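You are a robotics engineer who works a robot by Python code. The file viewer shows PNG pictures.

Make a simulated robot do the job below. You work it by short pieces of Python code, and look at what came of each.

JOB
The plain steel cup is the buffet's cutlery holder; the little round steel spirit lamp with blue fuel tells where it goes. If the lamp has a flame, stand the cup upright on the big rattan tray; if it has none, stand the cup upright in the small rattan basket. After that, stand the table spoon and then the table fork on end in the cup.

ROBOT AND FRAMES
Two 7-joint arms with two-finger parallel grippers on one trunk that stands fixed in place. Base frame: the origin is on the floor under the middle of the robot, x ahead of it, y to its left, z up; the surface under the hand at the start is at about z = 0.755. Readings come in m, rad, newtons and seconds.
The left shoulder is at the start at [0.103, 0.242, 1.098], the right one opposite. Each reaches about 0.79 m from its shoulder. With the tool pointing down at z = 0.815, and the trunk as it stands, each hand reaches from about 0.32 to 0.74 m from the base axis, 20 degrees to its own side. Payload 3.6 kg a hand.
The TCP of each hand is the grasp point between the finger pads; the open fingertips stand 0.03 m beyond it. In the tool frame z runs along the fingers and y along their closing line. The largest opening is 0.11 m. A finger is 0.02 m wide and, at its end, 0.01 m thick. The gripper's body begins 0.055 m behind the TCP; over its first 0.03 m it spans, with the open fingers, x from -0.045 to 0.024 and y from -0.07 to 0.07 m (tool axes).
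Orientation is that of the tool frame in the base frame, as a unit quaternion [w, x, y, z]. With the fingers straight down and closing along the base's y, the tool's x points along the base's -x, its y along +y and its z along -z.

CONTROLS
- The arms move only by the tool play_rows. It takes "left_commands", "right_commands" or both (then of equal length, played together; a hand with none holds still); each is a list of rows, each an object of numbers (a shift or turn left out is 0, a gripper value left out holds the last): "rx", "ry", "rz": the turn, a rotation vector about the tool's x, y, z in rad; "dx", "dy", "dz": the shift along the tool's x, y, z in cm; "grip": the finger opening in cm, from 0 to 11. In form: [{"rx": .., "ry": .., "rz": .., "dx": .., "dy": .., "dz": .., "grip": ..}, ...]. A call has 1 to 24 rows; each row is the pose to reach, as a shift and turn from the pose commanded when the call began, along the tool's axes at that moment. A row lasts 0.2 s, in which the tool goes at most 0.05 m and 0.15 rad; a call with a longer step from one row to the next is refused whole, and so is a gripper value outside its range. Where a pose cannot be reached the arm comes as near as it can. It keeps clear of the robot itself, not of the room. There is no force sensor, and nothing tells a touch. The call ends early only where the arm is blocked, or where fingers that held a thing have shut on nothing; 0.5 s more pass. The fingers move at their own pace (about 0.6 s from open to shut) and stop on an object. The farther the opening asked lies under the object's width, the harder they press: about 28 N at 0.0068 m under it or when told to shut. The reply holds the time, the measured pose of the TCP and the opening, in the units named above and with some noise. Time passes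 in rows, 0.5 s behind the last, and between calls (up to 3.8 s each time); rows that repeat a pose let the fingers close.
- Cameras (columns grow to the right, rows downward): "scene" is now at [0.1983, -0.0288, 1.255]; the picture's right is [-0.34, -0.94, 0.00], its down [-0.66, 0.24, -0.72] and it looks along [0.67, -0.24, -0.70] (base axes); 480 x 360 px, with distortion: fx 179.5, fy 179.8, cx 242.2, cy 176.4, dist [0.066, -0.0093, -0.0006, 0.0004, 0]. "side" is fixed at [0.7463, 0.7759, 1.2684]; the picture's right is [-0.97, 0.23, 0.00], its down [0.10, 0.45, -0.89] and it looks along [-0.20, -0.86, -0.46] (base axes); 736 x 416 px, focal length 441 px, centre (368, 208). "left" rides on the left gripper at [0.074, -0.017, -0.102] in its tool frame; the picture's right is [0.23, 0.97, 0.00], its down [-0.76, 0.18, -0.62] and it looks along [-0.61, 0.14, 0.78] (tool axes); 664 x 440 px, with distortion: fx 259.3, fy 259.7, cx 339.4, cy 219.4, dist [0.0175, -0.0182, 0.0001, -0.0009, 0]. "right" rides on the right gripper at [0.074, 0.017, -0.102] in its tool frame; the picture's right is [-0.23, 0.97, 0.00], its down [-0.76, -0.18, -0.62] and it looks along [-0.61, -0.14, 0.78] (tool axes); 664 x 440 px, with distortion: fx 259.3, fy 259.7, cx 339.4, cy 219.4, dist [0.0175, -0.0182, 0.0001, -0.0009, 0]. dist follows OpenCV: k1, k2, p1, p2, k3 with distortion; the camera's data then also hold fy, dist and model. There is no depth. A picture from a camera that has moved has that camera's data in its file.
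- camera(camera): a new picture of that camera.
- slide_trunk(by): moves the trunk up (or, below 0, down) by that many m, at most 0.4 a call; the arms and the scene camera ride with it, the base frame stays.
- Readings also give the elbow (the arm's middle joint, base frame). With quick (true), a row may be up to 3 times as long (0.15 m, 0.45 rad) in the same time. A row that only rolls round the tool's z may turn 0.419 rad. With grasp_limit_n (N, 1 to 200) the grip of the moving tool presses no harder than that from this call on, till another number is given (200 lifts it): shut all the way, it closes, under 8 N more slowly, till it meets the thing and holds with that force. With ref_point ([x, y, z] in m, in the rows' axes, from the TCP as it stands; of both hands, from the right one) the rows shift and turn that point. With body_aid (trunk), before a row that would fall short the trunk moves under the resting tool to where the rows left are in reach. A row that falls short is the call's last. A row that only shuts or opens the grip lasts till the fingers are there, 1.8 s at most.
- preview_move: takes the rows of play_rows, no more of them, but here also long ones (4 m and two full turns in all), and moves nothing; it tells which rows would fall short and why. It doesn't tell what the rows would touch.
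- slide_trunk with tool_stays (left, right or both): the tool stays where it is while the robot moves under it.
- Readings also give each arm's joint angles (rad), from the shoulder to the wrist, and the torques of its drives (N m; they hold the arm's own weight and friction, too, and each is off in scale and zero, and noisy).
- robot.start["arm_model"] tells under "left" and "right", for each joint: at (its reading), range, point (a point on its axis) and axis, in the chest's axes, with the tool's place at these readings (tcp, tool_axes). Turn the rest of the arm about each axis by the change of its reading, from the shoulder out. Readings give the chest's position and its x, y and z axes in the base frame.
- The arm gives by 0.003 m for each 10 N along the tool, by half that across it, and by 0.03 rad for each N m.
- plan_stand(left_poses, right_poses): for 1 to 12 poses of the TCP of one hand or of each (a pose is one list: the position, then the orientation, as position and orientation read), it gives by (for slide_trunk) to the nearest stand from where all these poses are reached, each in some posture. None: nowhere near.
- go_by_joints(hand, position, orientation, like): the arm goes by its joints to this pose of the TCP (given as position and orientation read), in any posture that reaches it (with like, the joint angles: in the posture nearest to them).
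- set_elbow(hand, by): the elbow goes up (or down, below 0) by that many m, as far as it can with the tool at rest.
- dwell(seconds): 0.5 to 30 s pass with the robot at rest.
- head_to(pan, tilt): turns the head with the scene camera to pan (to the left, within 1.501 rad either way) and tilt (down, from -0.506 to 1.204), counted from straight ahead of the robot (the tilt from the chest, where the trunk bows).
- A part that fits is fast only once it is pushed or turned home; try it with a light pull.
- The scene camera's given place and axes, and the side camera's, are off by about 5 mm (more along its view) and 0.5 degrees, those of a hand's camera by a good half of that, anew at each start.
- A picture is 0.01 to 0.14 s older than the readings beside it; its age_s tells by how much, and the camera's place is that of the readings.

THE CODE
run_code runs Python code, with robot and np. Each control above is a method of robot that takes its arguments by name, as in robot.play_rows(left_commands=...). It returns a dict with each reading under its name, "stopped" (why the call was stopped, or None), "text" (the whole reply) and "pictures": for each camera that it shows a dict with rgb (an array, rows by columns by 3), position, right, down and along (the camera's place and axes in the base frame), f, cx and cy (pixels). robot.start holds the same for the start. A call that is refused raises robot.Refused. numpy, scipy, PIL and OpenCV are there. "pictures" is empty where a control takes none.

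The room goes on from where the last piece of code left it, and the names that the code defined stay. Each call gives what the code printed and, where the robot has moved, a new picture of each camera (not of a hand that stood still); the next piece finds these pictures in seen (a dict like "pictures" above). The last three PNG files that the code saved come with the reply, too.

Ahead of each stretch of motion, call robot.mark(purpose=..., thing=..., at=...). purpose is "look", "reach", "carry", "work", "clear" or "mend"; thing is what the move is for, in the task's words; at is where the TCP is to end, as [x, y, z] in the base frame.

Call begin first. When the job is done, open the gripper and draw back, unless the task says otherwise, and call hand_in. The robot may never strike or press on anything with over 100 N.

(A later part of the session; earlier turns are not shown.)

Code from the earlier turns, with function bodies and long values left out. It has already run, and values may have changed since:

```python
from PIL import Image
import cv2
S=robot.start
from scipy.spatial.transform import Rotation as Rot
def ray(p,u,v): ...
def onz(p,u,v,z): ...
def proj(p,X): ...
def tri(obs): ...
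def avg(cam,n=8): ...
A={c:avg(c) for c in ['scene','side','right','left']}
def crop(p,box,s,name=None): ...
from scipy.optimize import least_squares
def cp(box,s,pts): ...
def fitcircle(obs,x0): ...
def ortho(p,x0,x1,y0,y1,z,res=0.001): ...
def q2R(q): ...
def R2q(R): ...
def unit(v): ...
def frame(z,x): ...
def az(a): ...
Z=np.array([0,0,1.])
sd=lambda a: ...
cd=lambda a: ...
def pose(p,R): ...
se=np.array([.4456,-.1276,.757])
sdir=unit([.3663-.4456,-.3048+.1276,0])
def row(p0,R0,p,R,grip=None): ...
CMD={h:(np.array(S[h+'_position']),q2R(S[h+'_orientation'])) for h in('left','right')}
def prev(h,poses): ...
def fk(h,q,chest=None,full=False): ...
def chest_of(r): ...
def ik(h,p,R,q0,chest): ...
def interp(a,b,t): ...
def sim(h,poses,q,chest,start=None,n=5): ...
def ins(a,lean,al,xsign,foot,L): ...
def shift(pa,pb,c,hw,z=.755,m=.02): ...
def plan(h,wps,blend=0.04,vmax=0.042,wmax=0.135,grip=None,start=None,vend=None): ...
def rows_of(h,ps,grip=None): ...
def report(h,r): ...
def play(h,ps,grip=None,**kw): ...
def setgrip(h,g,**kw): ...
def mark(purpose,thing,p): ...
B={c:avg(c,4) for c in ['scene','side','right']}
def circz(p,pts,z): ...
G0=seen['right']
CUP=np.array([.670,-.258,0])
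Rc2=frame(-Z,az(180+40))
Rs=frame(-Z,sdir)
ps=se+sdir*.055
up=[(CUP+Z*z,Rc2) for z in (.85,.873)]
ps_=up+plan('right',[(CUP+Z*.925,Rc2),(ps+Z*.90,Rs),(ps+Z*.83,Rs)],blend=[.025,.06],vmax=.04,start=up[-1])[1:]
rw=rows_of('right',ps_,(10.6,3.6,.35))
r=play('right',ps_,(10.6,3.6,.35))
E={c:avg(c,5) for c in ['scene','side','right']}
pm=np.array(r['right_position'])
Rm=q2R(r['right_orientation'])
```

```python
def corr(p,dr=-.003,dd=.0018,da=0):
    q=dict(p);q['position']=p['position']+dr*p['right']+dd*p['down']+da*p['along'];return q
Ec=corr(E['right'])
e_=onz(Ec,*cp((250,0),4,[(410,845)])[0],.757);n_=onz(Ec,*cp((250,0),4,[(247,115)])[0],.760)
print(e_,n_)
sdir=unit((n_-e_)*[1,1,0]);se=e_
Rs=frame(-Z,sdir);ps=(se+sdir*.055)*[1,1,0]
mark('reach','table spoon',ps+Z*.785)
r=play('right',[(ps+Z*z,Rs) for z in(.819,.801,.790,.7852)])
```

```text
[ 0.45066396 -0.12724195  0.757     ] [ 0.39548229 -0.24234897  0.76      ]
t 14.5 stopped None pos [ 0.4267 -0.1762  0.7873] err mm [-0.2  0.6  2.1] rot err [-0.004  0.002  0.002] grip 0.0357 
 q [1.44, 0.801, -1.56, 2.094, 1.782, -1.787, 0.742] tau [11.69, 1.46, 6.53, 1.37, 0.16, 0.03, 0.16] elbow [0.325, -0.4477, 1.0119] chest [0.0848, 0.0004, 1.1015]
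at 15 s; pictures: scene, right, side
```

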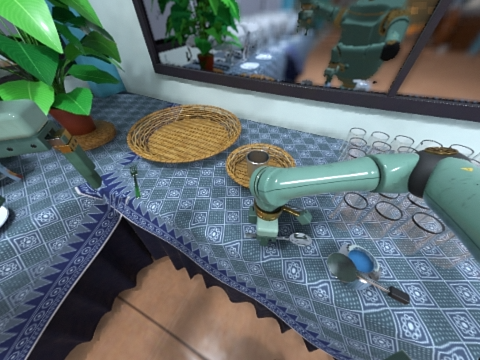

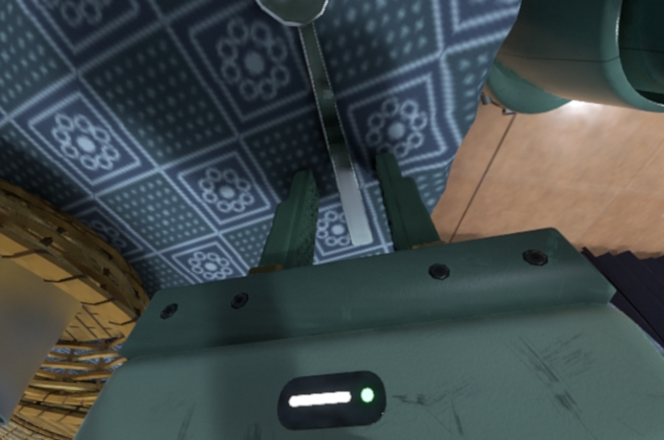

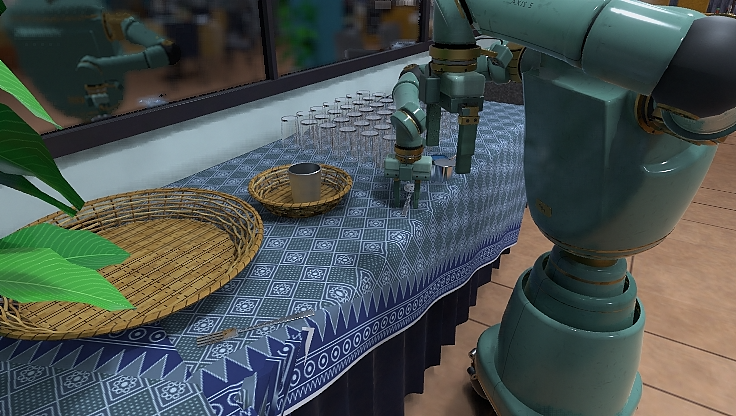

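```python
F={c:avg(c,5) for c in ['side','right']}
for c in [(.485,-.21),(.425,-.255),(.385,-.18)]:
    for z in (.75,.755,.76):print(c,z,shift(E['right'],F['right'],c,.014,z))
crop(F['right'],(250,0,450,260),4,'a.png')
crop(F['side'],(380,165,440,220),14,'b.png')
```

```text
(0.485, -0.21) 0.75 (np.float64(0.0015), np.float64(0.001), 0.89)
(0.485, -0.21) 0.755 (np.float64(0.0005), np.float64(0.0005), 0.91)
(0.485, -0.21) 0.76 (np.float64(-0.0005), np.float64(0.0005), 0.91)
(0.425, -0.255) 0.75 (np.float64(0.001), np.float64(0.0005), 0.91)
(0.425, -0.255) 0.755 (np.float64(0.0005), np.float64(0.0005), 0.91)
(0.425, -0.255) 0.76 (np.float64(0.0), np.float64(0.0005), 0.9)
(0.385, -0.18) 0.75 (np.float64(0.0005), np.float64(0.001), 0.8)
(0.385, -0.18) 0.755 (np.float64(0.0005), np.float64(0.0005), 0.8)
(0.385, -0.18) 0.76 (np.float64(0.0005), np.float64(0.0), 0.76)
at 15 s; pictures: a.png, b.png
```

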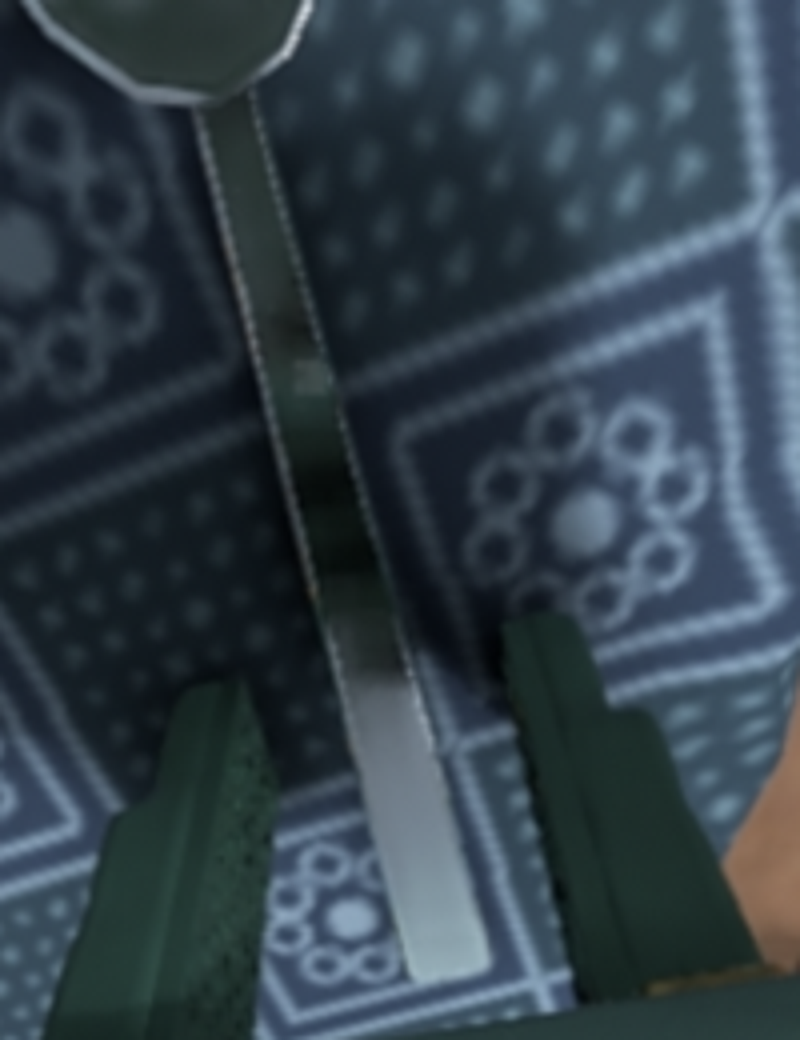

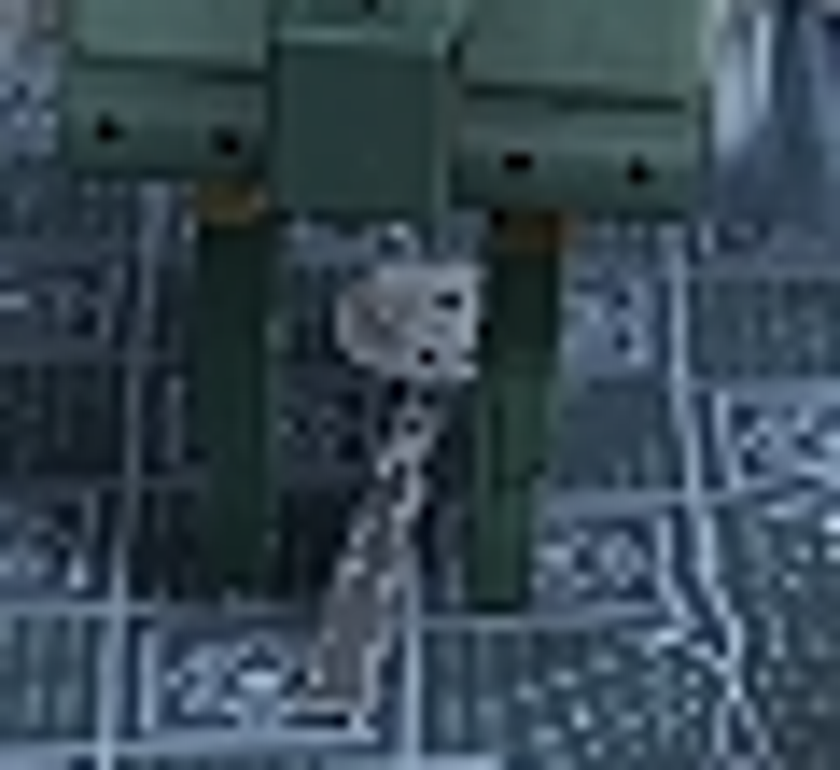

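```python
r=setgrip('right',0,grasp_limit_n=200)
```

```text
t 15.3 stopped None pos [ 0.4267 -0.176   0.7873] err mm [-0.2  0.8  2.1] rot err [-0.002  0.003  0.002] grip 0.0113 
 q [1.44, 0.801, -1.56, 2.096, 1.777, -1.789, 0.745] tau [11.87, 1.21, 6.25, 1.28, 0.13, -0.06, 0.27] elbow [0.325, -0.4477, 1.0119] chest [0.0848, 0.0004, 1.1015]
at 15 s; pictures: scene, right, side
```

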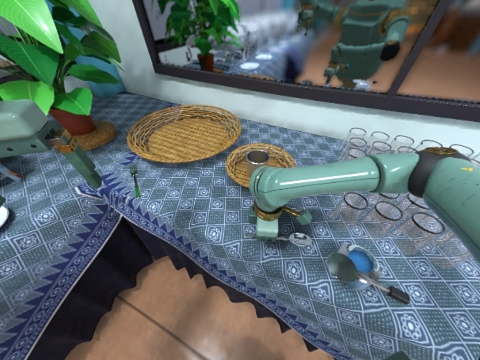

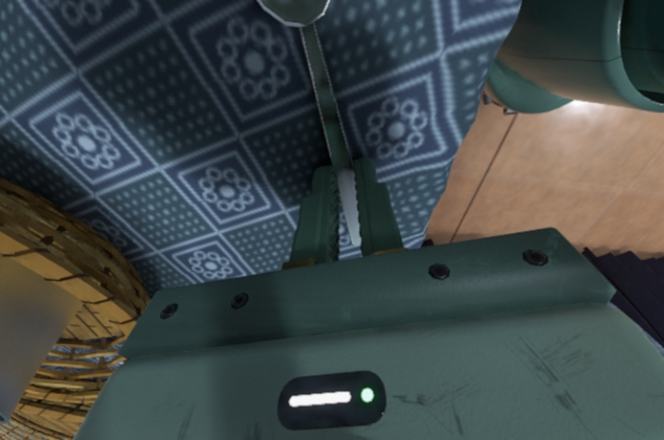

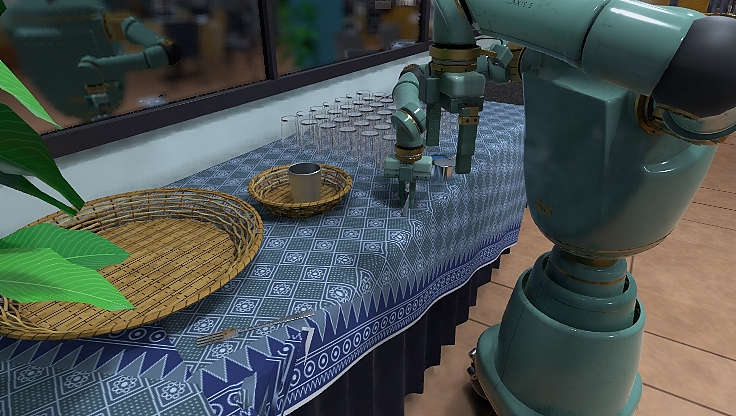

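```python
GS=seen['right']
CUPm=np.array([.669,-.258,0])
pi_,Ri,u=ins(0,18,0,-1,CUPm+Z*.768,.14)
mark('carry','table spoon',pi_)
r=play('right',[(ps+Z*z,Rs) for z in(.793,.810,.830)])
```

```text
t 16.4 stopped None pos [ 0.4267 -0.1769  0.8316] err mm [-0.2 -0.1  1.6] rot err [0.001 0.003 0.002] grip 0.0 
 q [1.555, 0.819, -1.548, 2.15, 1.927, -1.855, 0.803] tau [12.22, 0.62, 6.73, 0.47, 0.22, -0.07, 0.2] elbow [0.3291, -0.4464, 1.0405] chest [0.0849, 0.0004, 1.1015]
at 16 s; pictures: scene, right, side
```

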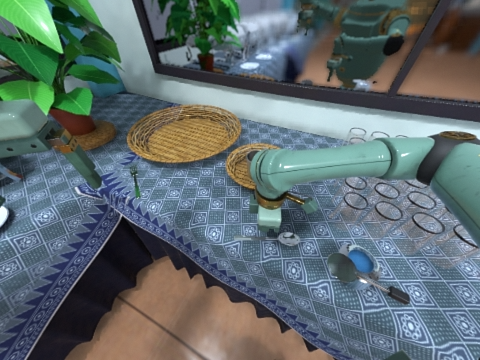

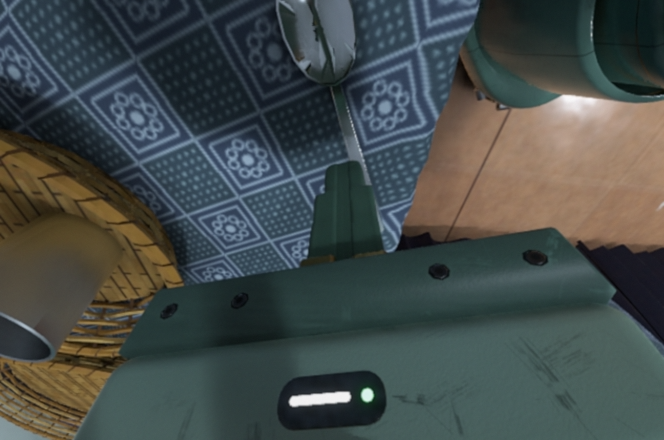

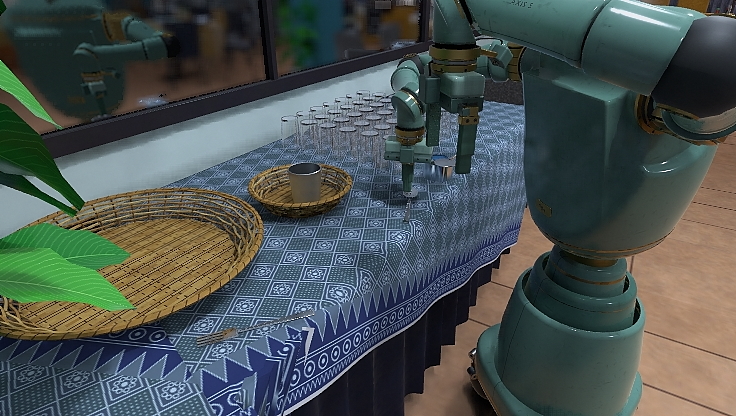

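```python
print(r['text'])
H={c:avg(c,6) for c in ['scene','side','right']}
crop(H['right'],(250,0,450,260),4,'a.png')
Image.fromarray(np.concatenate([ortho(p,.35,.52,-.31,-.04,.756,.0004) for p in [H['right'],H['scene'],H['side']]],0)).save('b.png')
ims=[crop(B['right'],(225,170,275,220),8),crop(B['right'],(430,128,480,178),8),crop(E['right'],(285,160,335,210),8),crop(E['right'],(360,143,410,193),8)]
ims2=[crop(H['right'],(318,150,368,200),8),crop(GS,(318,150,368,200),8),crop(H['side'],(385,180,435,230),8),crop(A['side'],(385,170,435,220),8)]
Image.fromarray(np.concatenate([np.concatenate([np.array(i) for i in k],1) for k in (ims,ims2)],0)).save('c.png')
```

```text
time_s: 16.4
left_position: [0.4881, 0.1844, 1.0561]
left_orientation: [-0.001, -0.001, 1.0, 0.0]
left_grip_width: 0.1099
left_joint angles: [2.196, 0.721, -1.599, 1.813, 2.651, -2.136, 1.854]
left_joint torques: [14.65, -1.08, 5.35, -2.44, -0.01, 0.05, 0.06]
left_elbow: [0.3412, 0.4287, 1.1938]
right_position: [0.4267, -0.1769, 0.8316]
right_orientation: [-0.001, -0.532, 0.847, -0.001]
right_grip_width: 0.0
right_joint angles: [1.555, 0.819, -1.548, 2.15, 1.927, -1.855, 0.803]
right_joint torques: [12.22, 0.62, 6.73, 0.47, 0.22, -0.07, 0.2]
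right_elbow: [0.3291, -0.4464, 1.0405]
right joints allow a turn about the tool's z of: [2.269, -4.189]
trunk travel left (down, up): [-0.216, 0.547]
chest position: [0.0849, 0.0004, 1.1015]
chest axes: [[0.9722, 0.0, -0.2341], [0.0, 1.0, 0.0], [0.2341, 0.0, 0.9722]]
head pan, tilt: [-0.349, 0.771]
at 16 s; pictures: a.png, b.png, c.png
```

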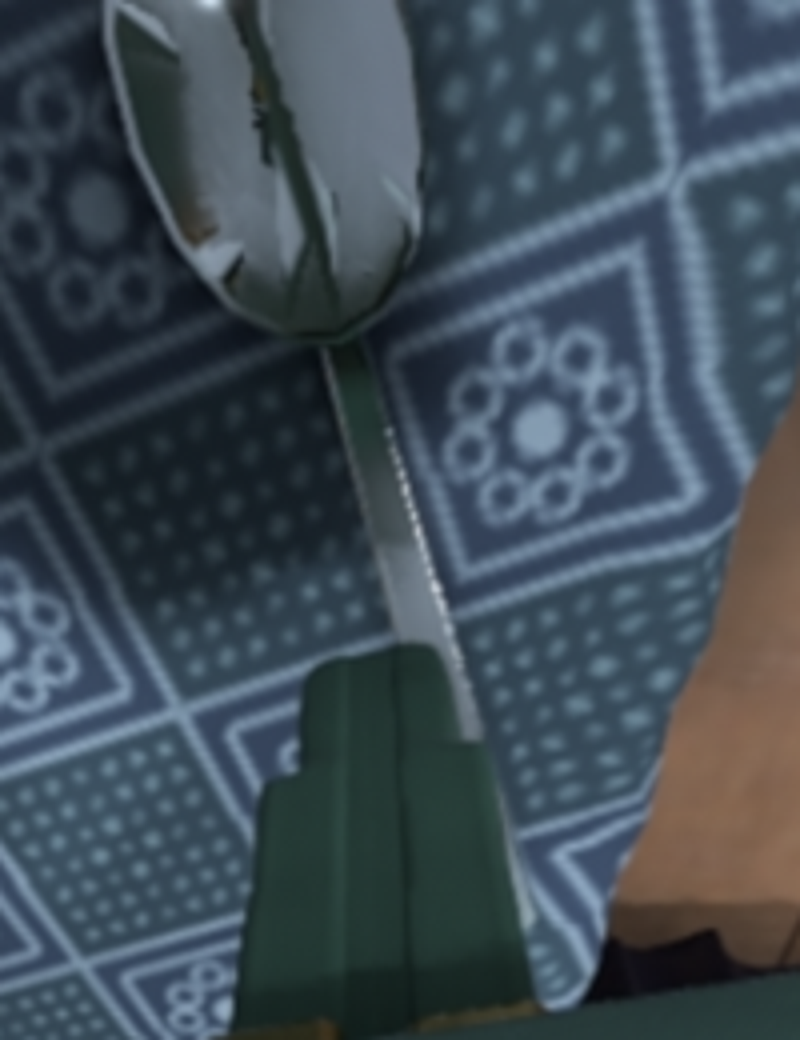

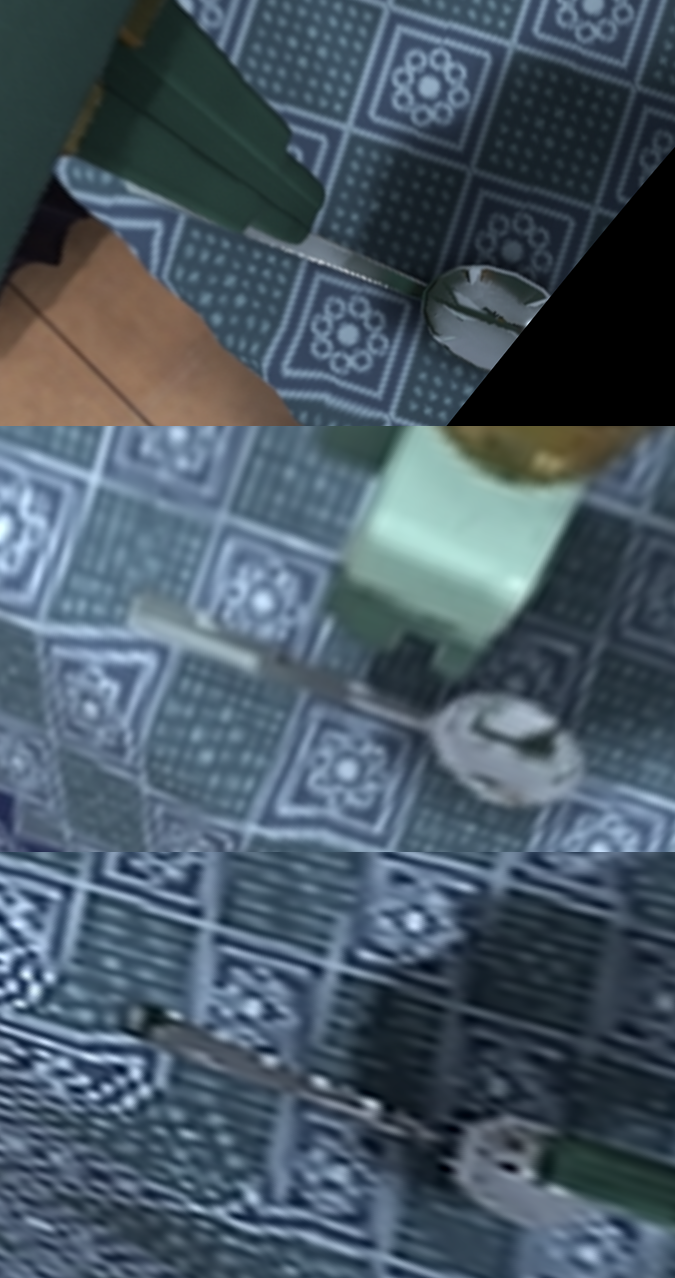

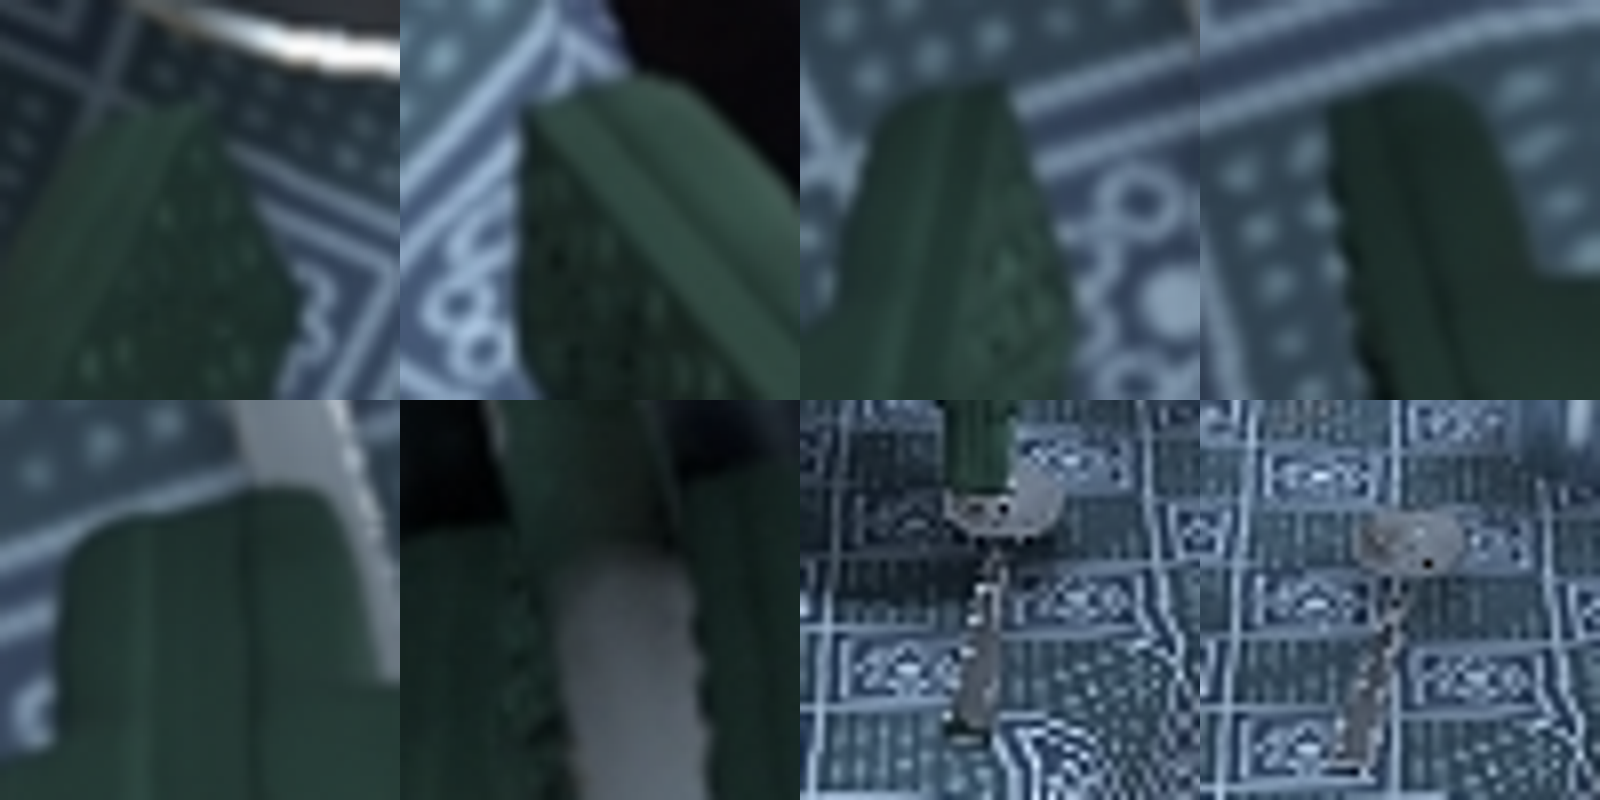

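```python
def mount(h):
    s=1 if h=='right' else -1
    return np.array([.074,.017*s,-.102])
def toolcam(h):
    p=S['pictures'][h];R=q2R(S[h+'_orientation']);t=np.array(S[h+'_position'])
    return R.T@(p['position']-t),R.T@np.stack([p['right'],p['down'],p['along']],1)
tR=q2R(r['right_orientation']);tp=np.array(r['right_position']);p=H['right']
print(toolcam('right'),tR.T@(p['position']-tp),tR.T@np.stack([p['right'],p['down'],p['along']],1))
mp,mR=toolcam('right');mp=(mp+tR.T@(p['position']-tp))/2;mR=(mR+tR.T@np.stack([p['right'],p['down'],p['along']],1))/2
def adj(p,x):
    q=dict(p);M=np.stack([p['right'],p['down'],p['along']],1)
    q['position']=p['position']+M@x[:3];M=M@Rot.from_rotvec(x[3:6]).as_matrix()
    q['right'],q['down'],q['along']=M.T;return q
TC=dict(H['right']);TC.update(position=mp,right=mR[:,0],down=mR[:,1],along=mR[:,2])
fo=[([.01,-.0549,.03],cp((225,170),8,[(205,100)])[0]),([.01,.0549,.03],cp((430,128),8,[(124,108)])[0]),
([.01,-.01785,.03],cp((285,160),8,[(203,80)])[0]),([.01,.01785,.03],cp((360,143),8,[(128,100)])[0]),([.01,0,.03],cp((318,150),8,[(197,100)])[0]),
([-.01,-.0549,.03],cp((225,170),8,[(302,298)])[0]),([-.01,.0549,.03],cp((430,128),8,[(118,350)])[0]),([-.01,-.01785,.03],cp((285,160),8,[(278,310)])[0])]
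def subshift(pa,pb,c,hw,z=.755,m=.012,res=.0005):
    g=lambda p,w:cv2.cvtColor(ortho(p,c[0]-w+1e-6,c[0]+w,c[1]-w+1e-6,c[1]+w,z,res),cv2.COLOR_RGB2GRAY).astype(np.float32)
    a=g(pa,hw);b=g(pb,hw+m)
    if (a==0).any() or (b==0).any():return None
    hp=lambda i:cv2.GaussianBlur(i,(0,0),2)-cv2.GaussianBlur(i,(0,0),10)
    rr=cv2.matchTemplate(hp(b),hp(a),cv2.TM_CCOEFF_NORMED);i,j=np.unravel_index(rr.argmax(),rr.shape)
    if rr.max()<.85 or min(i,j)==0 or i==rr.shape[0]-1 or j==rr.shape[1]-1:return None
    pk=lambda a,b,c:.5*(a-c)/(a-2*b+c)
    return np.array([m-(i+pk(*rr[i-1:i+2,j]))*res,m-(j+pk(*rr[i,j-1:j+2]))*res,0])
views=[A['right'],B['right'],G0,E['right'],F['right'],H['right']]
cs=[(x,y) for x in np.arange(.36,.78,.025) for y in np.arange(-.36,.14,.025) if x-y>.565 and np.hypot(x-.682,y+.272)>.16 and np.hypot(x-.62,y+.03)>.06]
def isblue(p,X):
    u,v=proj(p,X)[0]
    if not(8<u<655 and 8<v<300):return False
    c=p['rgb'][int(v)-6:int(v)+7,int(u)-6:int(u)+7].reshape(-1,3).mean(0);return c[2]>c[1]+3
M_=[]
for i in range(6):
  for j in range(i+1,6):
    for c in cs:
        X=np.array([*c,.755])
        if not(isblue(views[i],X) and isblue(views[j],X)):continue
        s=subshift(views[i],views[j],c,.016)
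        if s is not None:M_.append((i,j,proj(views[i],X)[0],proj(views[j],X+s)[0]))
from collections import Counter
print(Counter((m[0],m[1]) for m in M_))
def f(x):
    vs=[adj(v,x) for v in views];rs=[]
    for k,v in enumerate(vs): vs[k]=adj(v,x[8+6*k:14+6*k])
    for i,j,a,b in M_: rs+=list((onz(vs[i],*a,x[6])-onz(vs[j],*b,x[6]))[:2]/.0004)
    t=adj(TC,x)
    for X,uv in fo: rs+=list((proj(t,np.array(X)+[0,np.sign(X[1])*x[7],0])[0]-uv)/(.5 if X[0]>0 else 1.5))
    rs+=list(x[:3]/.003)+list(x[3:6]/.006)+[x[7]/.001]+list(x[8:]/np.tile([.0002]*3+[.001]*3,6))
    return np.array(rs)
x0=np.zeros(44);x0[6]=.755
s=least_squares(f,x0,loss='soft_l1',x_scale=.001,max_nfev=25)
XR=s.x[:6];print(s.x[:8].round(4),np.median(np.abs(s.fun)),np.sqrt(np.diag(np.linalg.inv(s.jac.T@s.jac)))[:8].round(4))
print(s.fun[2*len(M_):2*len(M_)+16].round(1))
```

```text
(array([ 0.07406426,  0.01784493, -0.10163574]), array([[-0.22614855, -0.76024763, -0.60891934],
       [ 0.9740485 , -0.1775711 , -0.14015704],
       [-0.00154855, -0.62494763,  0.78068066]])) [ 0.07350767  0.01781449 -0.10220898] [[-2.27465257e-01 -7.60209162e-01 -6.08498800e-01]
 [ 9.73742318e-01 -1.77867958e-01 -1.41853066e-01]
 [-3.40268683e-04 -6.24786235e-01  7.80714940e-01]]
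Counter({(0, 5): 18, (3, 5): 16, (0, 3): 15, (3, 4): 14, (4, 5): 13, (0, 4): 11, (0, 2): 5, (0, 1): 4})
[-4.400e-03  1.000e-03 -1.200e-03 -6.000e-04 -1.000e-03 -7.000e-04
  7.551e-01  9.000e-04] 0.15221482100147288 [0.0004 0.0003 0.0009 0.0015 0.0023 0.002  0.001  0.0003]
[-0.7 -0.1 -0.  -1.5  0.2 -0.6 -0.2  0.4 -0.1  0.7  0.9  1.2 -0.   1.3
  0.2 -0.4]
at 16 s; pictures: none, as the robot has not moved
```

```python
Hc=adj(H['right'],XR);Ec=adj(E['right'],XR);Fc=adj(F['right'],XR)
c4=lambda x,y:cp((250,0),4,[(x,y)])[0]
print('old end',tri([(Ec,*c4(410,845)),(Fc,*c4(452,978))]),'len',np.linalg.norm(onz(Fc,*c4(452,978),.758)-onz(Fc,*c4(224,100),.763)))
n_=onz(Hc,*c4(342,347),.759);m_=onz(Hc,*c4(426,630),.759);ec=onz(Hc,*c4(535,925),.758)
sdir=unit((n_-m_)*[1,1,0]);print(n_,m_,ec,sdir,(n_-ec)@sdir,np.cross(sdir,n_-ec)[2])
tip=onz(H['scene'],*proj(H['scene'],[.52-(773-426)*.0004,-.04-582*.0004,.756])[0],.764);nk=onz(H['scene'],*proj(H['scene'],[.52-(724-426)*.0004,-.04-432*.0004,.756])[0],.764);print('bowl',np.linalg.norm(tip-nk))
Rs=frame(-Z,sdir);ps=(n_-sdir*.053)*[1,1,0];print(ps)
mark('mend','table spoon',ps+Z*.785)
a=CMD['right']
path=[interp(a,(ps+Z*.812,Rs),t) for t in(.35,1)]+[(ps+Z*z,Rs) for z in(.797,.787,.7825)]
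r=play('right',path,3.2)
```

```text
old end (array([ 0.44926051, -0.13180269,  0.7618386 ]), [0.0002, 0.0002]) len 0.1277996502446586
[ 0.40716499 -0.21165473  0.759     ] [ 0.4249328  -0.16601214  0.759     ] [ 0.44867939 -0.0925081   0.758     ] [-0.36276409 -0.93188101  0.        ] 0.126090415084949 0.004535633765866062
bowl 0.062108960437864145
[ 0.42639148 -0.16226503  0.        ]
t 17.7 stopped None pos [ 0.4246 -0.1618  0.7847] err mm [-1.8  0.5  2.2] rot err [-0.001  0.002  0.   ] grip 0.0322 
 q [1.44, 0.756, -1.567, 2.086, 1.777, -1.798, 0.707] tau [10.09, 0.94, 5.29, 0.98, 0.07, 0.18, 0.13] elbow [0.3325, -0.4333, 1.0094] chest [0.0845, 0.0003, 1.1016]
at 18 s; pictures: scene, right, side
```

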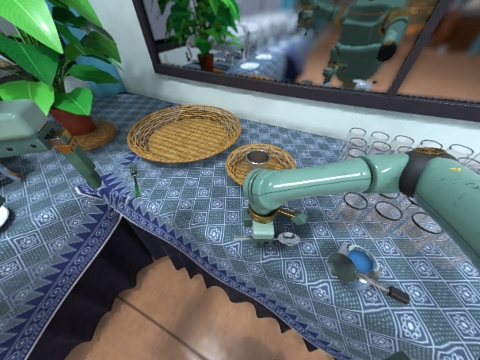

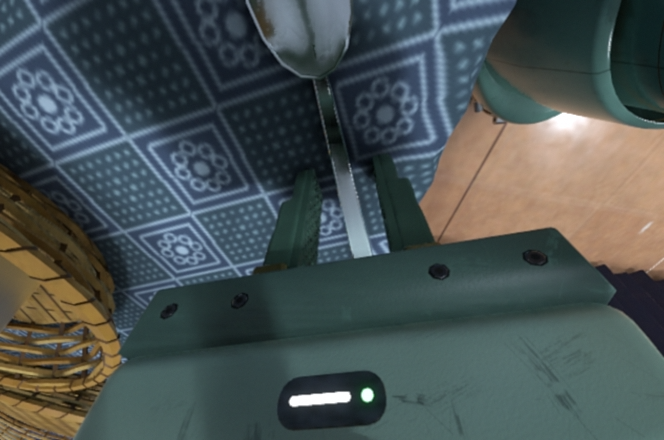

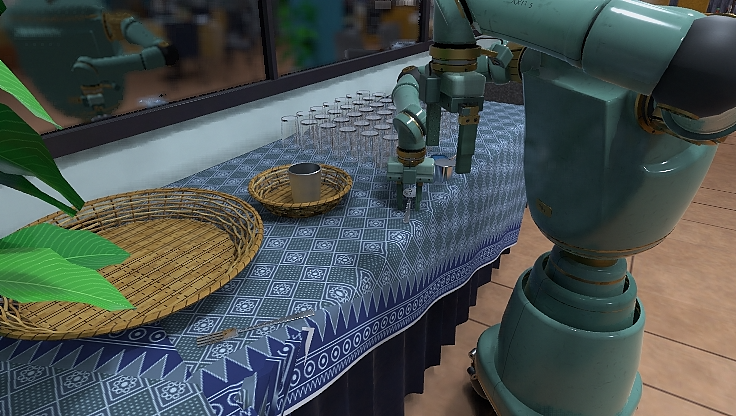

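```python
r=setgrip('right',0,grasp_limit_n=22)
GS=avg('right',3);gp=np.array(r['right_position']);gR=q2R(r['right_orientation'])
if r['right_grip_width']>.005:
    pi_,Ri,u=ins(0,22,0,-1,CUPm+Z*.768,.116)
    mark('carry','table spoon',pi_)
    r=play('right',[(ps+Z*z,Rs) for z in(.790,.806,.826)])
crop(GS,(200,0,450,260),3,'a.png')
```

```text
t 18.8 stopped None pos [ 0.4245 -0.1614  0.7847] err mm [-1.9  0.9  2.2] rot err [-0.003  0.001  0.   ] grip 0.0104 
 q [1.438, 0.756, -1.567, 2.086, 1.775, -1.796, 0.707] tau [11.47, 1.39, 5.28, 0.5, 0.05, 0.03, 0.12] elbow [0.3305, -0.437, 1.0093] chest [0.0844, 0.0005, 1.1016]
t 20.5 stopped None pos [ 0.4252 -0.161   0.8278] err mm [-1.2  1.3  1.8] rot err [-0.003  0.001  0.   ] grip 0.0104 
 q [1.548, 0.768, -1.557, 2.14, 1.913, -1.855, 0.764] tau [12.05, 0.67, 6.61, 1.13, 0.18, -0.06, 0.21] elbow [0.3436, -0.4382, 1.0372] chest [0.0848, 0.0004, 1.1015]
at 21 s; pictures: scene, right, side, a.png
```

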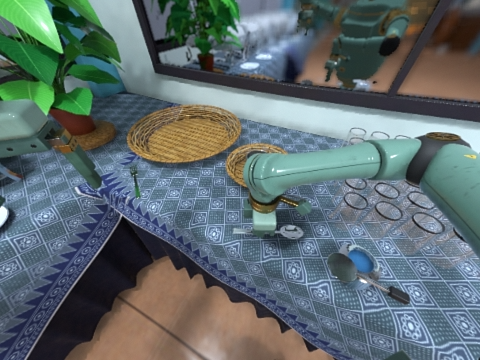

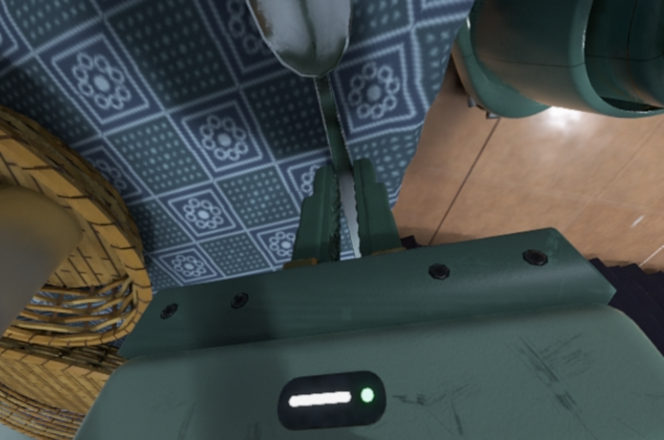

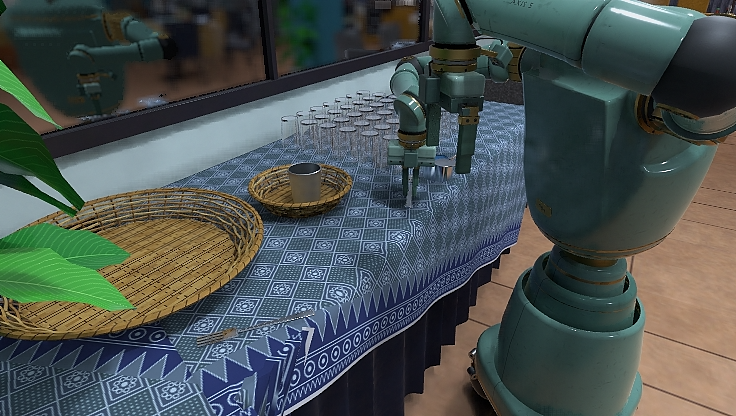

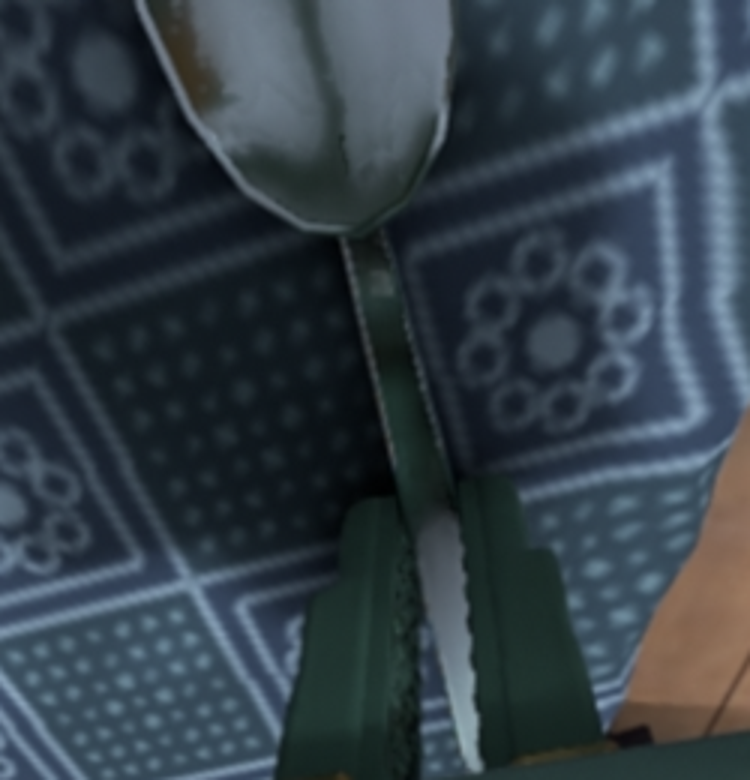

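```python
TIP=np.array([.117,0,.022])
psi=-5;lean=22
Ri=frame(az(psi)*cd(lean)-Z*sd(lean),-Z)
tip_pre=CUPm+[.007,-.004,.878];tip_fin=CUPm+[-.005,-.005,.768]
pre=(tip_pre-Ri@TIP,Ri)
a=CMD['right']
ps_=plan('right',[([.50,-.19,.975],interp(a,pre,.45)[1]),pre],blend=.08,vmax=.036,wmax=.135)
for p,R in ps_:print(p.round(3),'tip',(p+R@TIP).round(3),'cam',(p+R@[.1,.017,-.11]).round(3))
t=robot.preview_move(right_commands=rows_of('right',ps_))['text'];print(t)
ok=all((p+R@TIP)[2]>.872 or np.linalg.norm((p+R@TIP-CUPm)[:2])>.15 for p,R in ps_)
if ok and t.startswith('every'):
    mark('carry','table spoon',tip_fin-Ri@TIP)
    r=play('right',ps_)
```

```text
[ 0.43  -0.164  0.834] tip [ 0.386 -0.271  0.809] cam [ 0.373 -0.251  0.941]
[ 0.44  -0.167  0.854] tip [ 0.39  -0.271  0.822] cam [ 0.37  -0.255  0.953]
[ 0.453 -0.172  0.879] tip [ 0.397 -0.269  0.838] cam [ 0.368 -0.257  0.968]
[ 0.465 -0.177  0.905] tip [ 0.405 -0.266  0.853] cam [ 0.366 -0.258  0.982]
[ 0.479 -0.182  0.928] tip [ 0.417 -0.263  0.867] cam [ 0.367 -0.258  0.992]
[ 0.496 -0.188  0.947] tip [ 0.432 -0.261  0.878] cam [ 0.373 -0.257  0.998]
[ 0.515 -0.196  0.963] tip [ 0.452 -0.259  0.884] cam [ 0.383 -0.256  1.   ]
[ 0.537 -0.204  0.974] tip [ 0.476 -0.257  0.887] cam [ 0.398 -0.254  0.997]
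[ 0.563 -0.213  0.981] tip [ 0.504 -0.257  0.887] cam [ 0.418 -0.252  0.99 ]
[ 0.59  -0.223  0.984] tip [ 0.536 -0.257  0.883] cam [ 0.443 -0.249  0.979]
[ 0.618 -0.234  0.987] tip [ 0.57  -0.258  0.88 ] cam [ 0.47  -0.246  0.969]
[ 0.646 -0.244  0.989] tip [ 0.605 -0.259  0.878] cam [ 0.499 -0.243  0.959]
[ 0.674 -0.254  0.992] tip [ 0.642 -0.26   0.878] cam [ 0.531 -0.239  0.95 ]
[ 0.692 -0.261  0.994] tip [ 0.666 -0.261  0.878] cam [ 0.553 -0.236  0.945]
[ 0.699 -0.264  0.995] tip [ 0.676 -0.262  0.878] cam [ 0.562 -0.235  0.943]
every row is in reach
t 23.9 stopped None pos [ 0.6971 -0.2654  0.9957] err mm [-2.2 -1.4  1. ] rot err [ 0.001  0.003 -0.004] grip 0.0104 
 q [1.436, 0.833, -1.175, 1.799, 0.684, -1.316, 1.525] tau [15.78, 1.73, 7.79, 0.66, -0.47, 0.09, 0.17] elbow [0.3222, -0.4558, 1.0253] chest [0.0848, 0.0004, 1.1019]
at 24 s; pictures: scene, right, side
```

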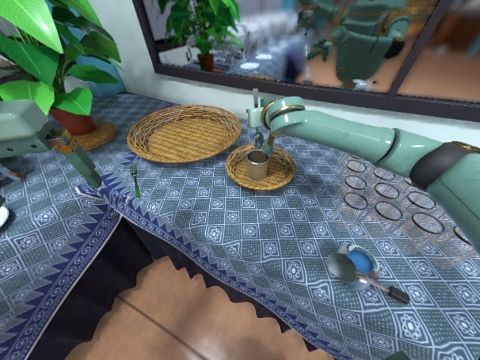

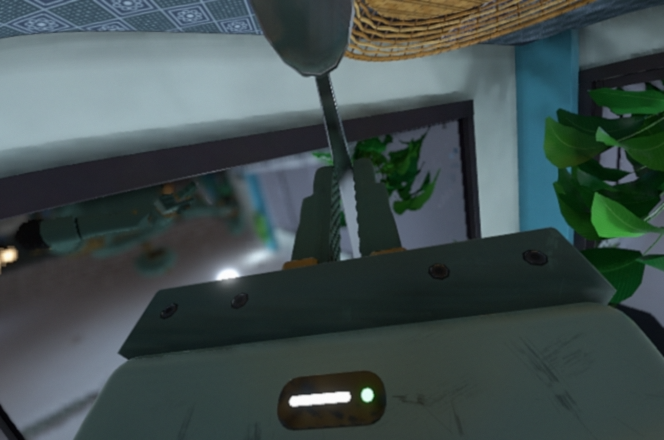

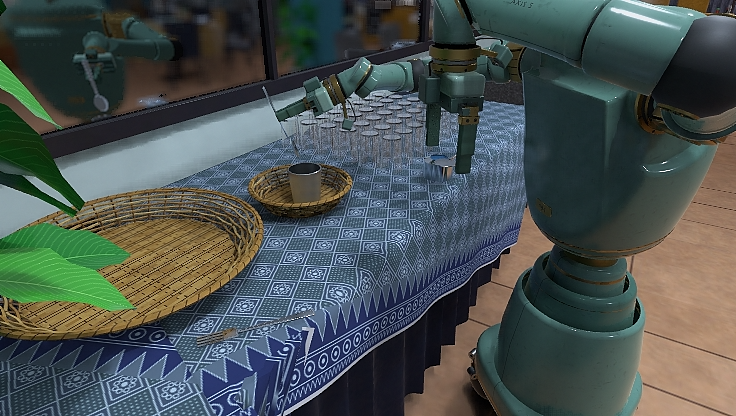

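```python
from PIL import ImageDraw
def over(p,box,s,pts,cols=None):
    im=crop(p,box,s);d=ImageDraw.Draw(im)
    for k,(u,v) in enumerate(proj(p,np.array(pts))):
        x=(u-box[0]+.5)*s;y=(v-box[1]+.5)*s;d.ellipse([x-2,y-2,x+2,y+2],fill='red')
    return im
def ring(c,rad,z,n=12):return [np.array([c[0]+rad*np.cos(t),c[1]+rad*np.sin(t),z]) for t in np.linspace(0,2*np.pi,n,endpoint=False)]
J={c:avg(c,5) for c in ['scene','side']}
pm=np.array(r['right_position']);Rm=q2R(r['right_orientation'])
pts=[pm+Rm@TIP,pm+Rm@[0,0,.03],pm+Rm@[-.075,0,.028]]+ring(CUPm,.042,.8505)
over(J['side'],(250,75,370,210),8,pts).save('a.png');over(J['scene'],(220,80,310,195),9,pts).save('b.png')
```

```text
at 24 s; pictures: a.png, b.png
```

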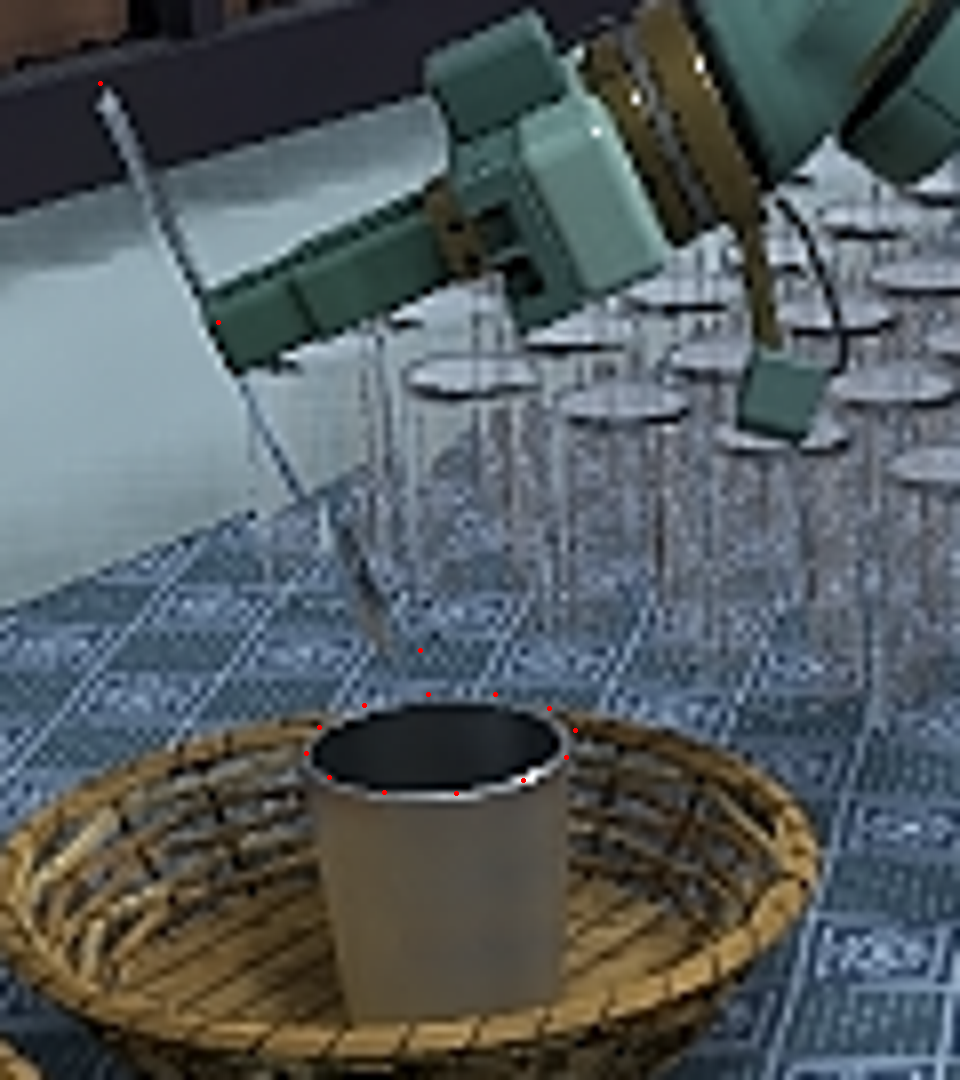

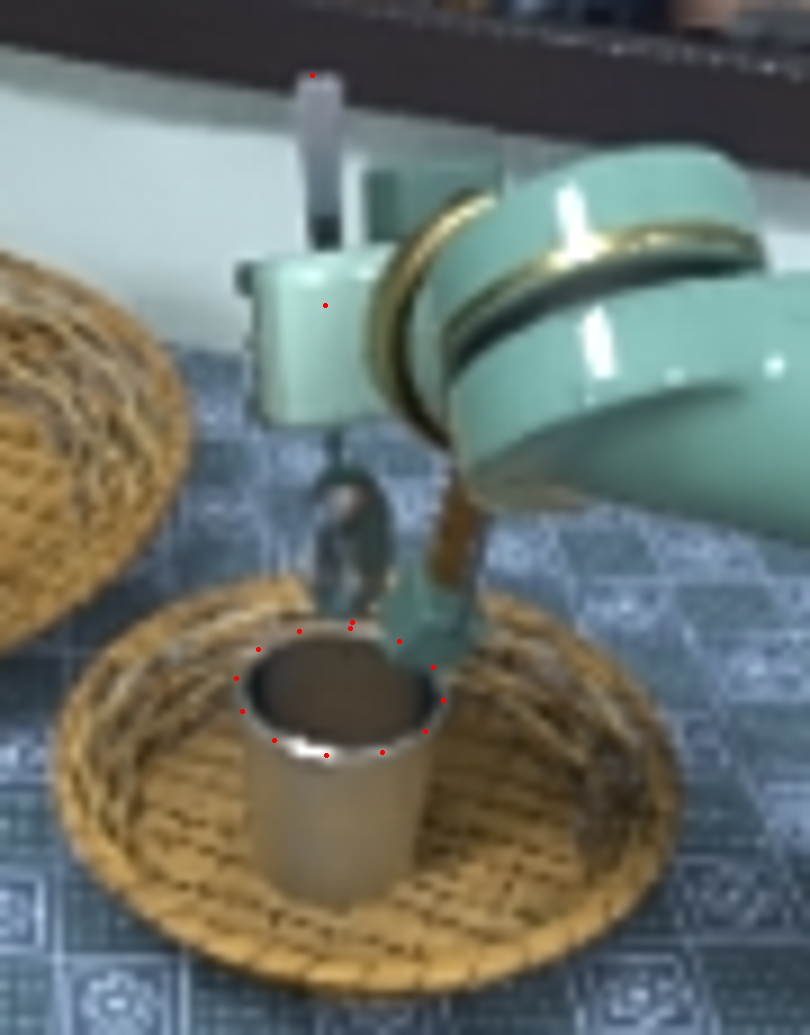

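```python
TIP=np.array([.1155,0,.030])
err=np.array([-.002,-.0012,.001])
tip_fin=CUPm+[-.001,-.005,.767]
fin=(tip_fin-Ri@TIP-err,Ri)
ps_=plan('right',[fin],vmax=.024)
mark('carry','table spoon',fin[0])
r=play('right',ps_)
J={c:avg(c,4) for c in ['scene','side']}
crop(J['side'],(250,105,370,220),8,'a.png');crop(J['scene'],(220,100,310,195),9,'b.png')
```

```text
t 25.7 stopped None pos [ 0.6825 -0.2622  0.8847] err mm [-2.9  0.9  0.4] rot err [-0.002 -0.001  0.006] grip 0.0104 
 q [1.216, 0.819, -1.229, 1.756, 0.356, -1.169, 1.672] tau [14.26, 2.89, 7.21, 1.63, -0.56, 0.01, 0.2] elbow [0.3051, -0.4494, 0.9759] chest [0.0845, 0.0011, 1.1023]
at 26 s; pictures: scene, right, side, a.png, b.png
```

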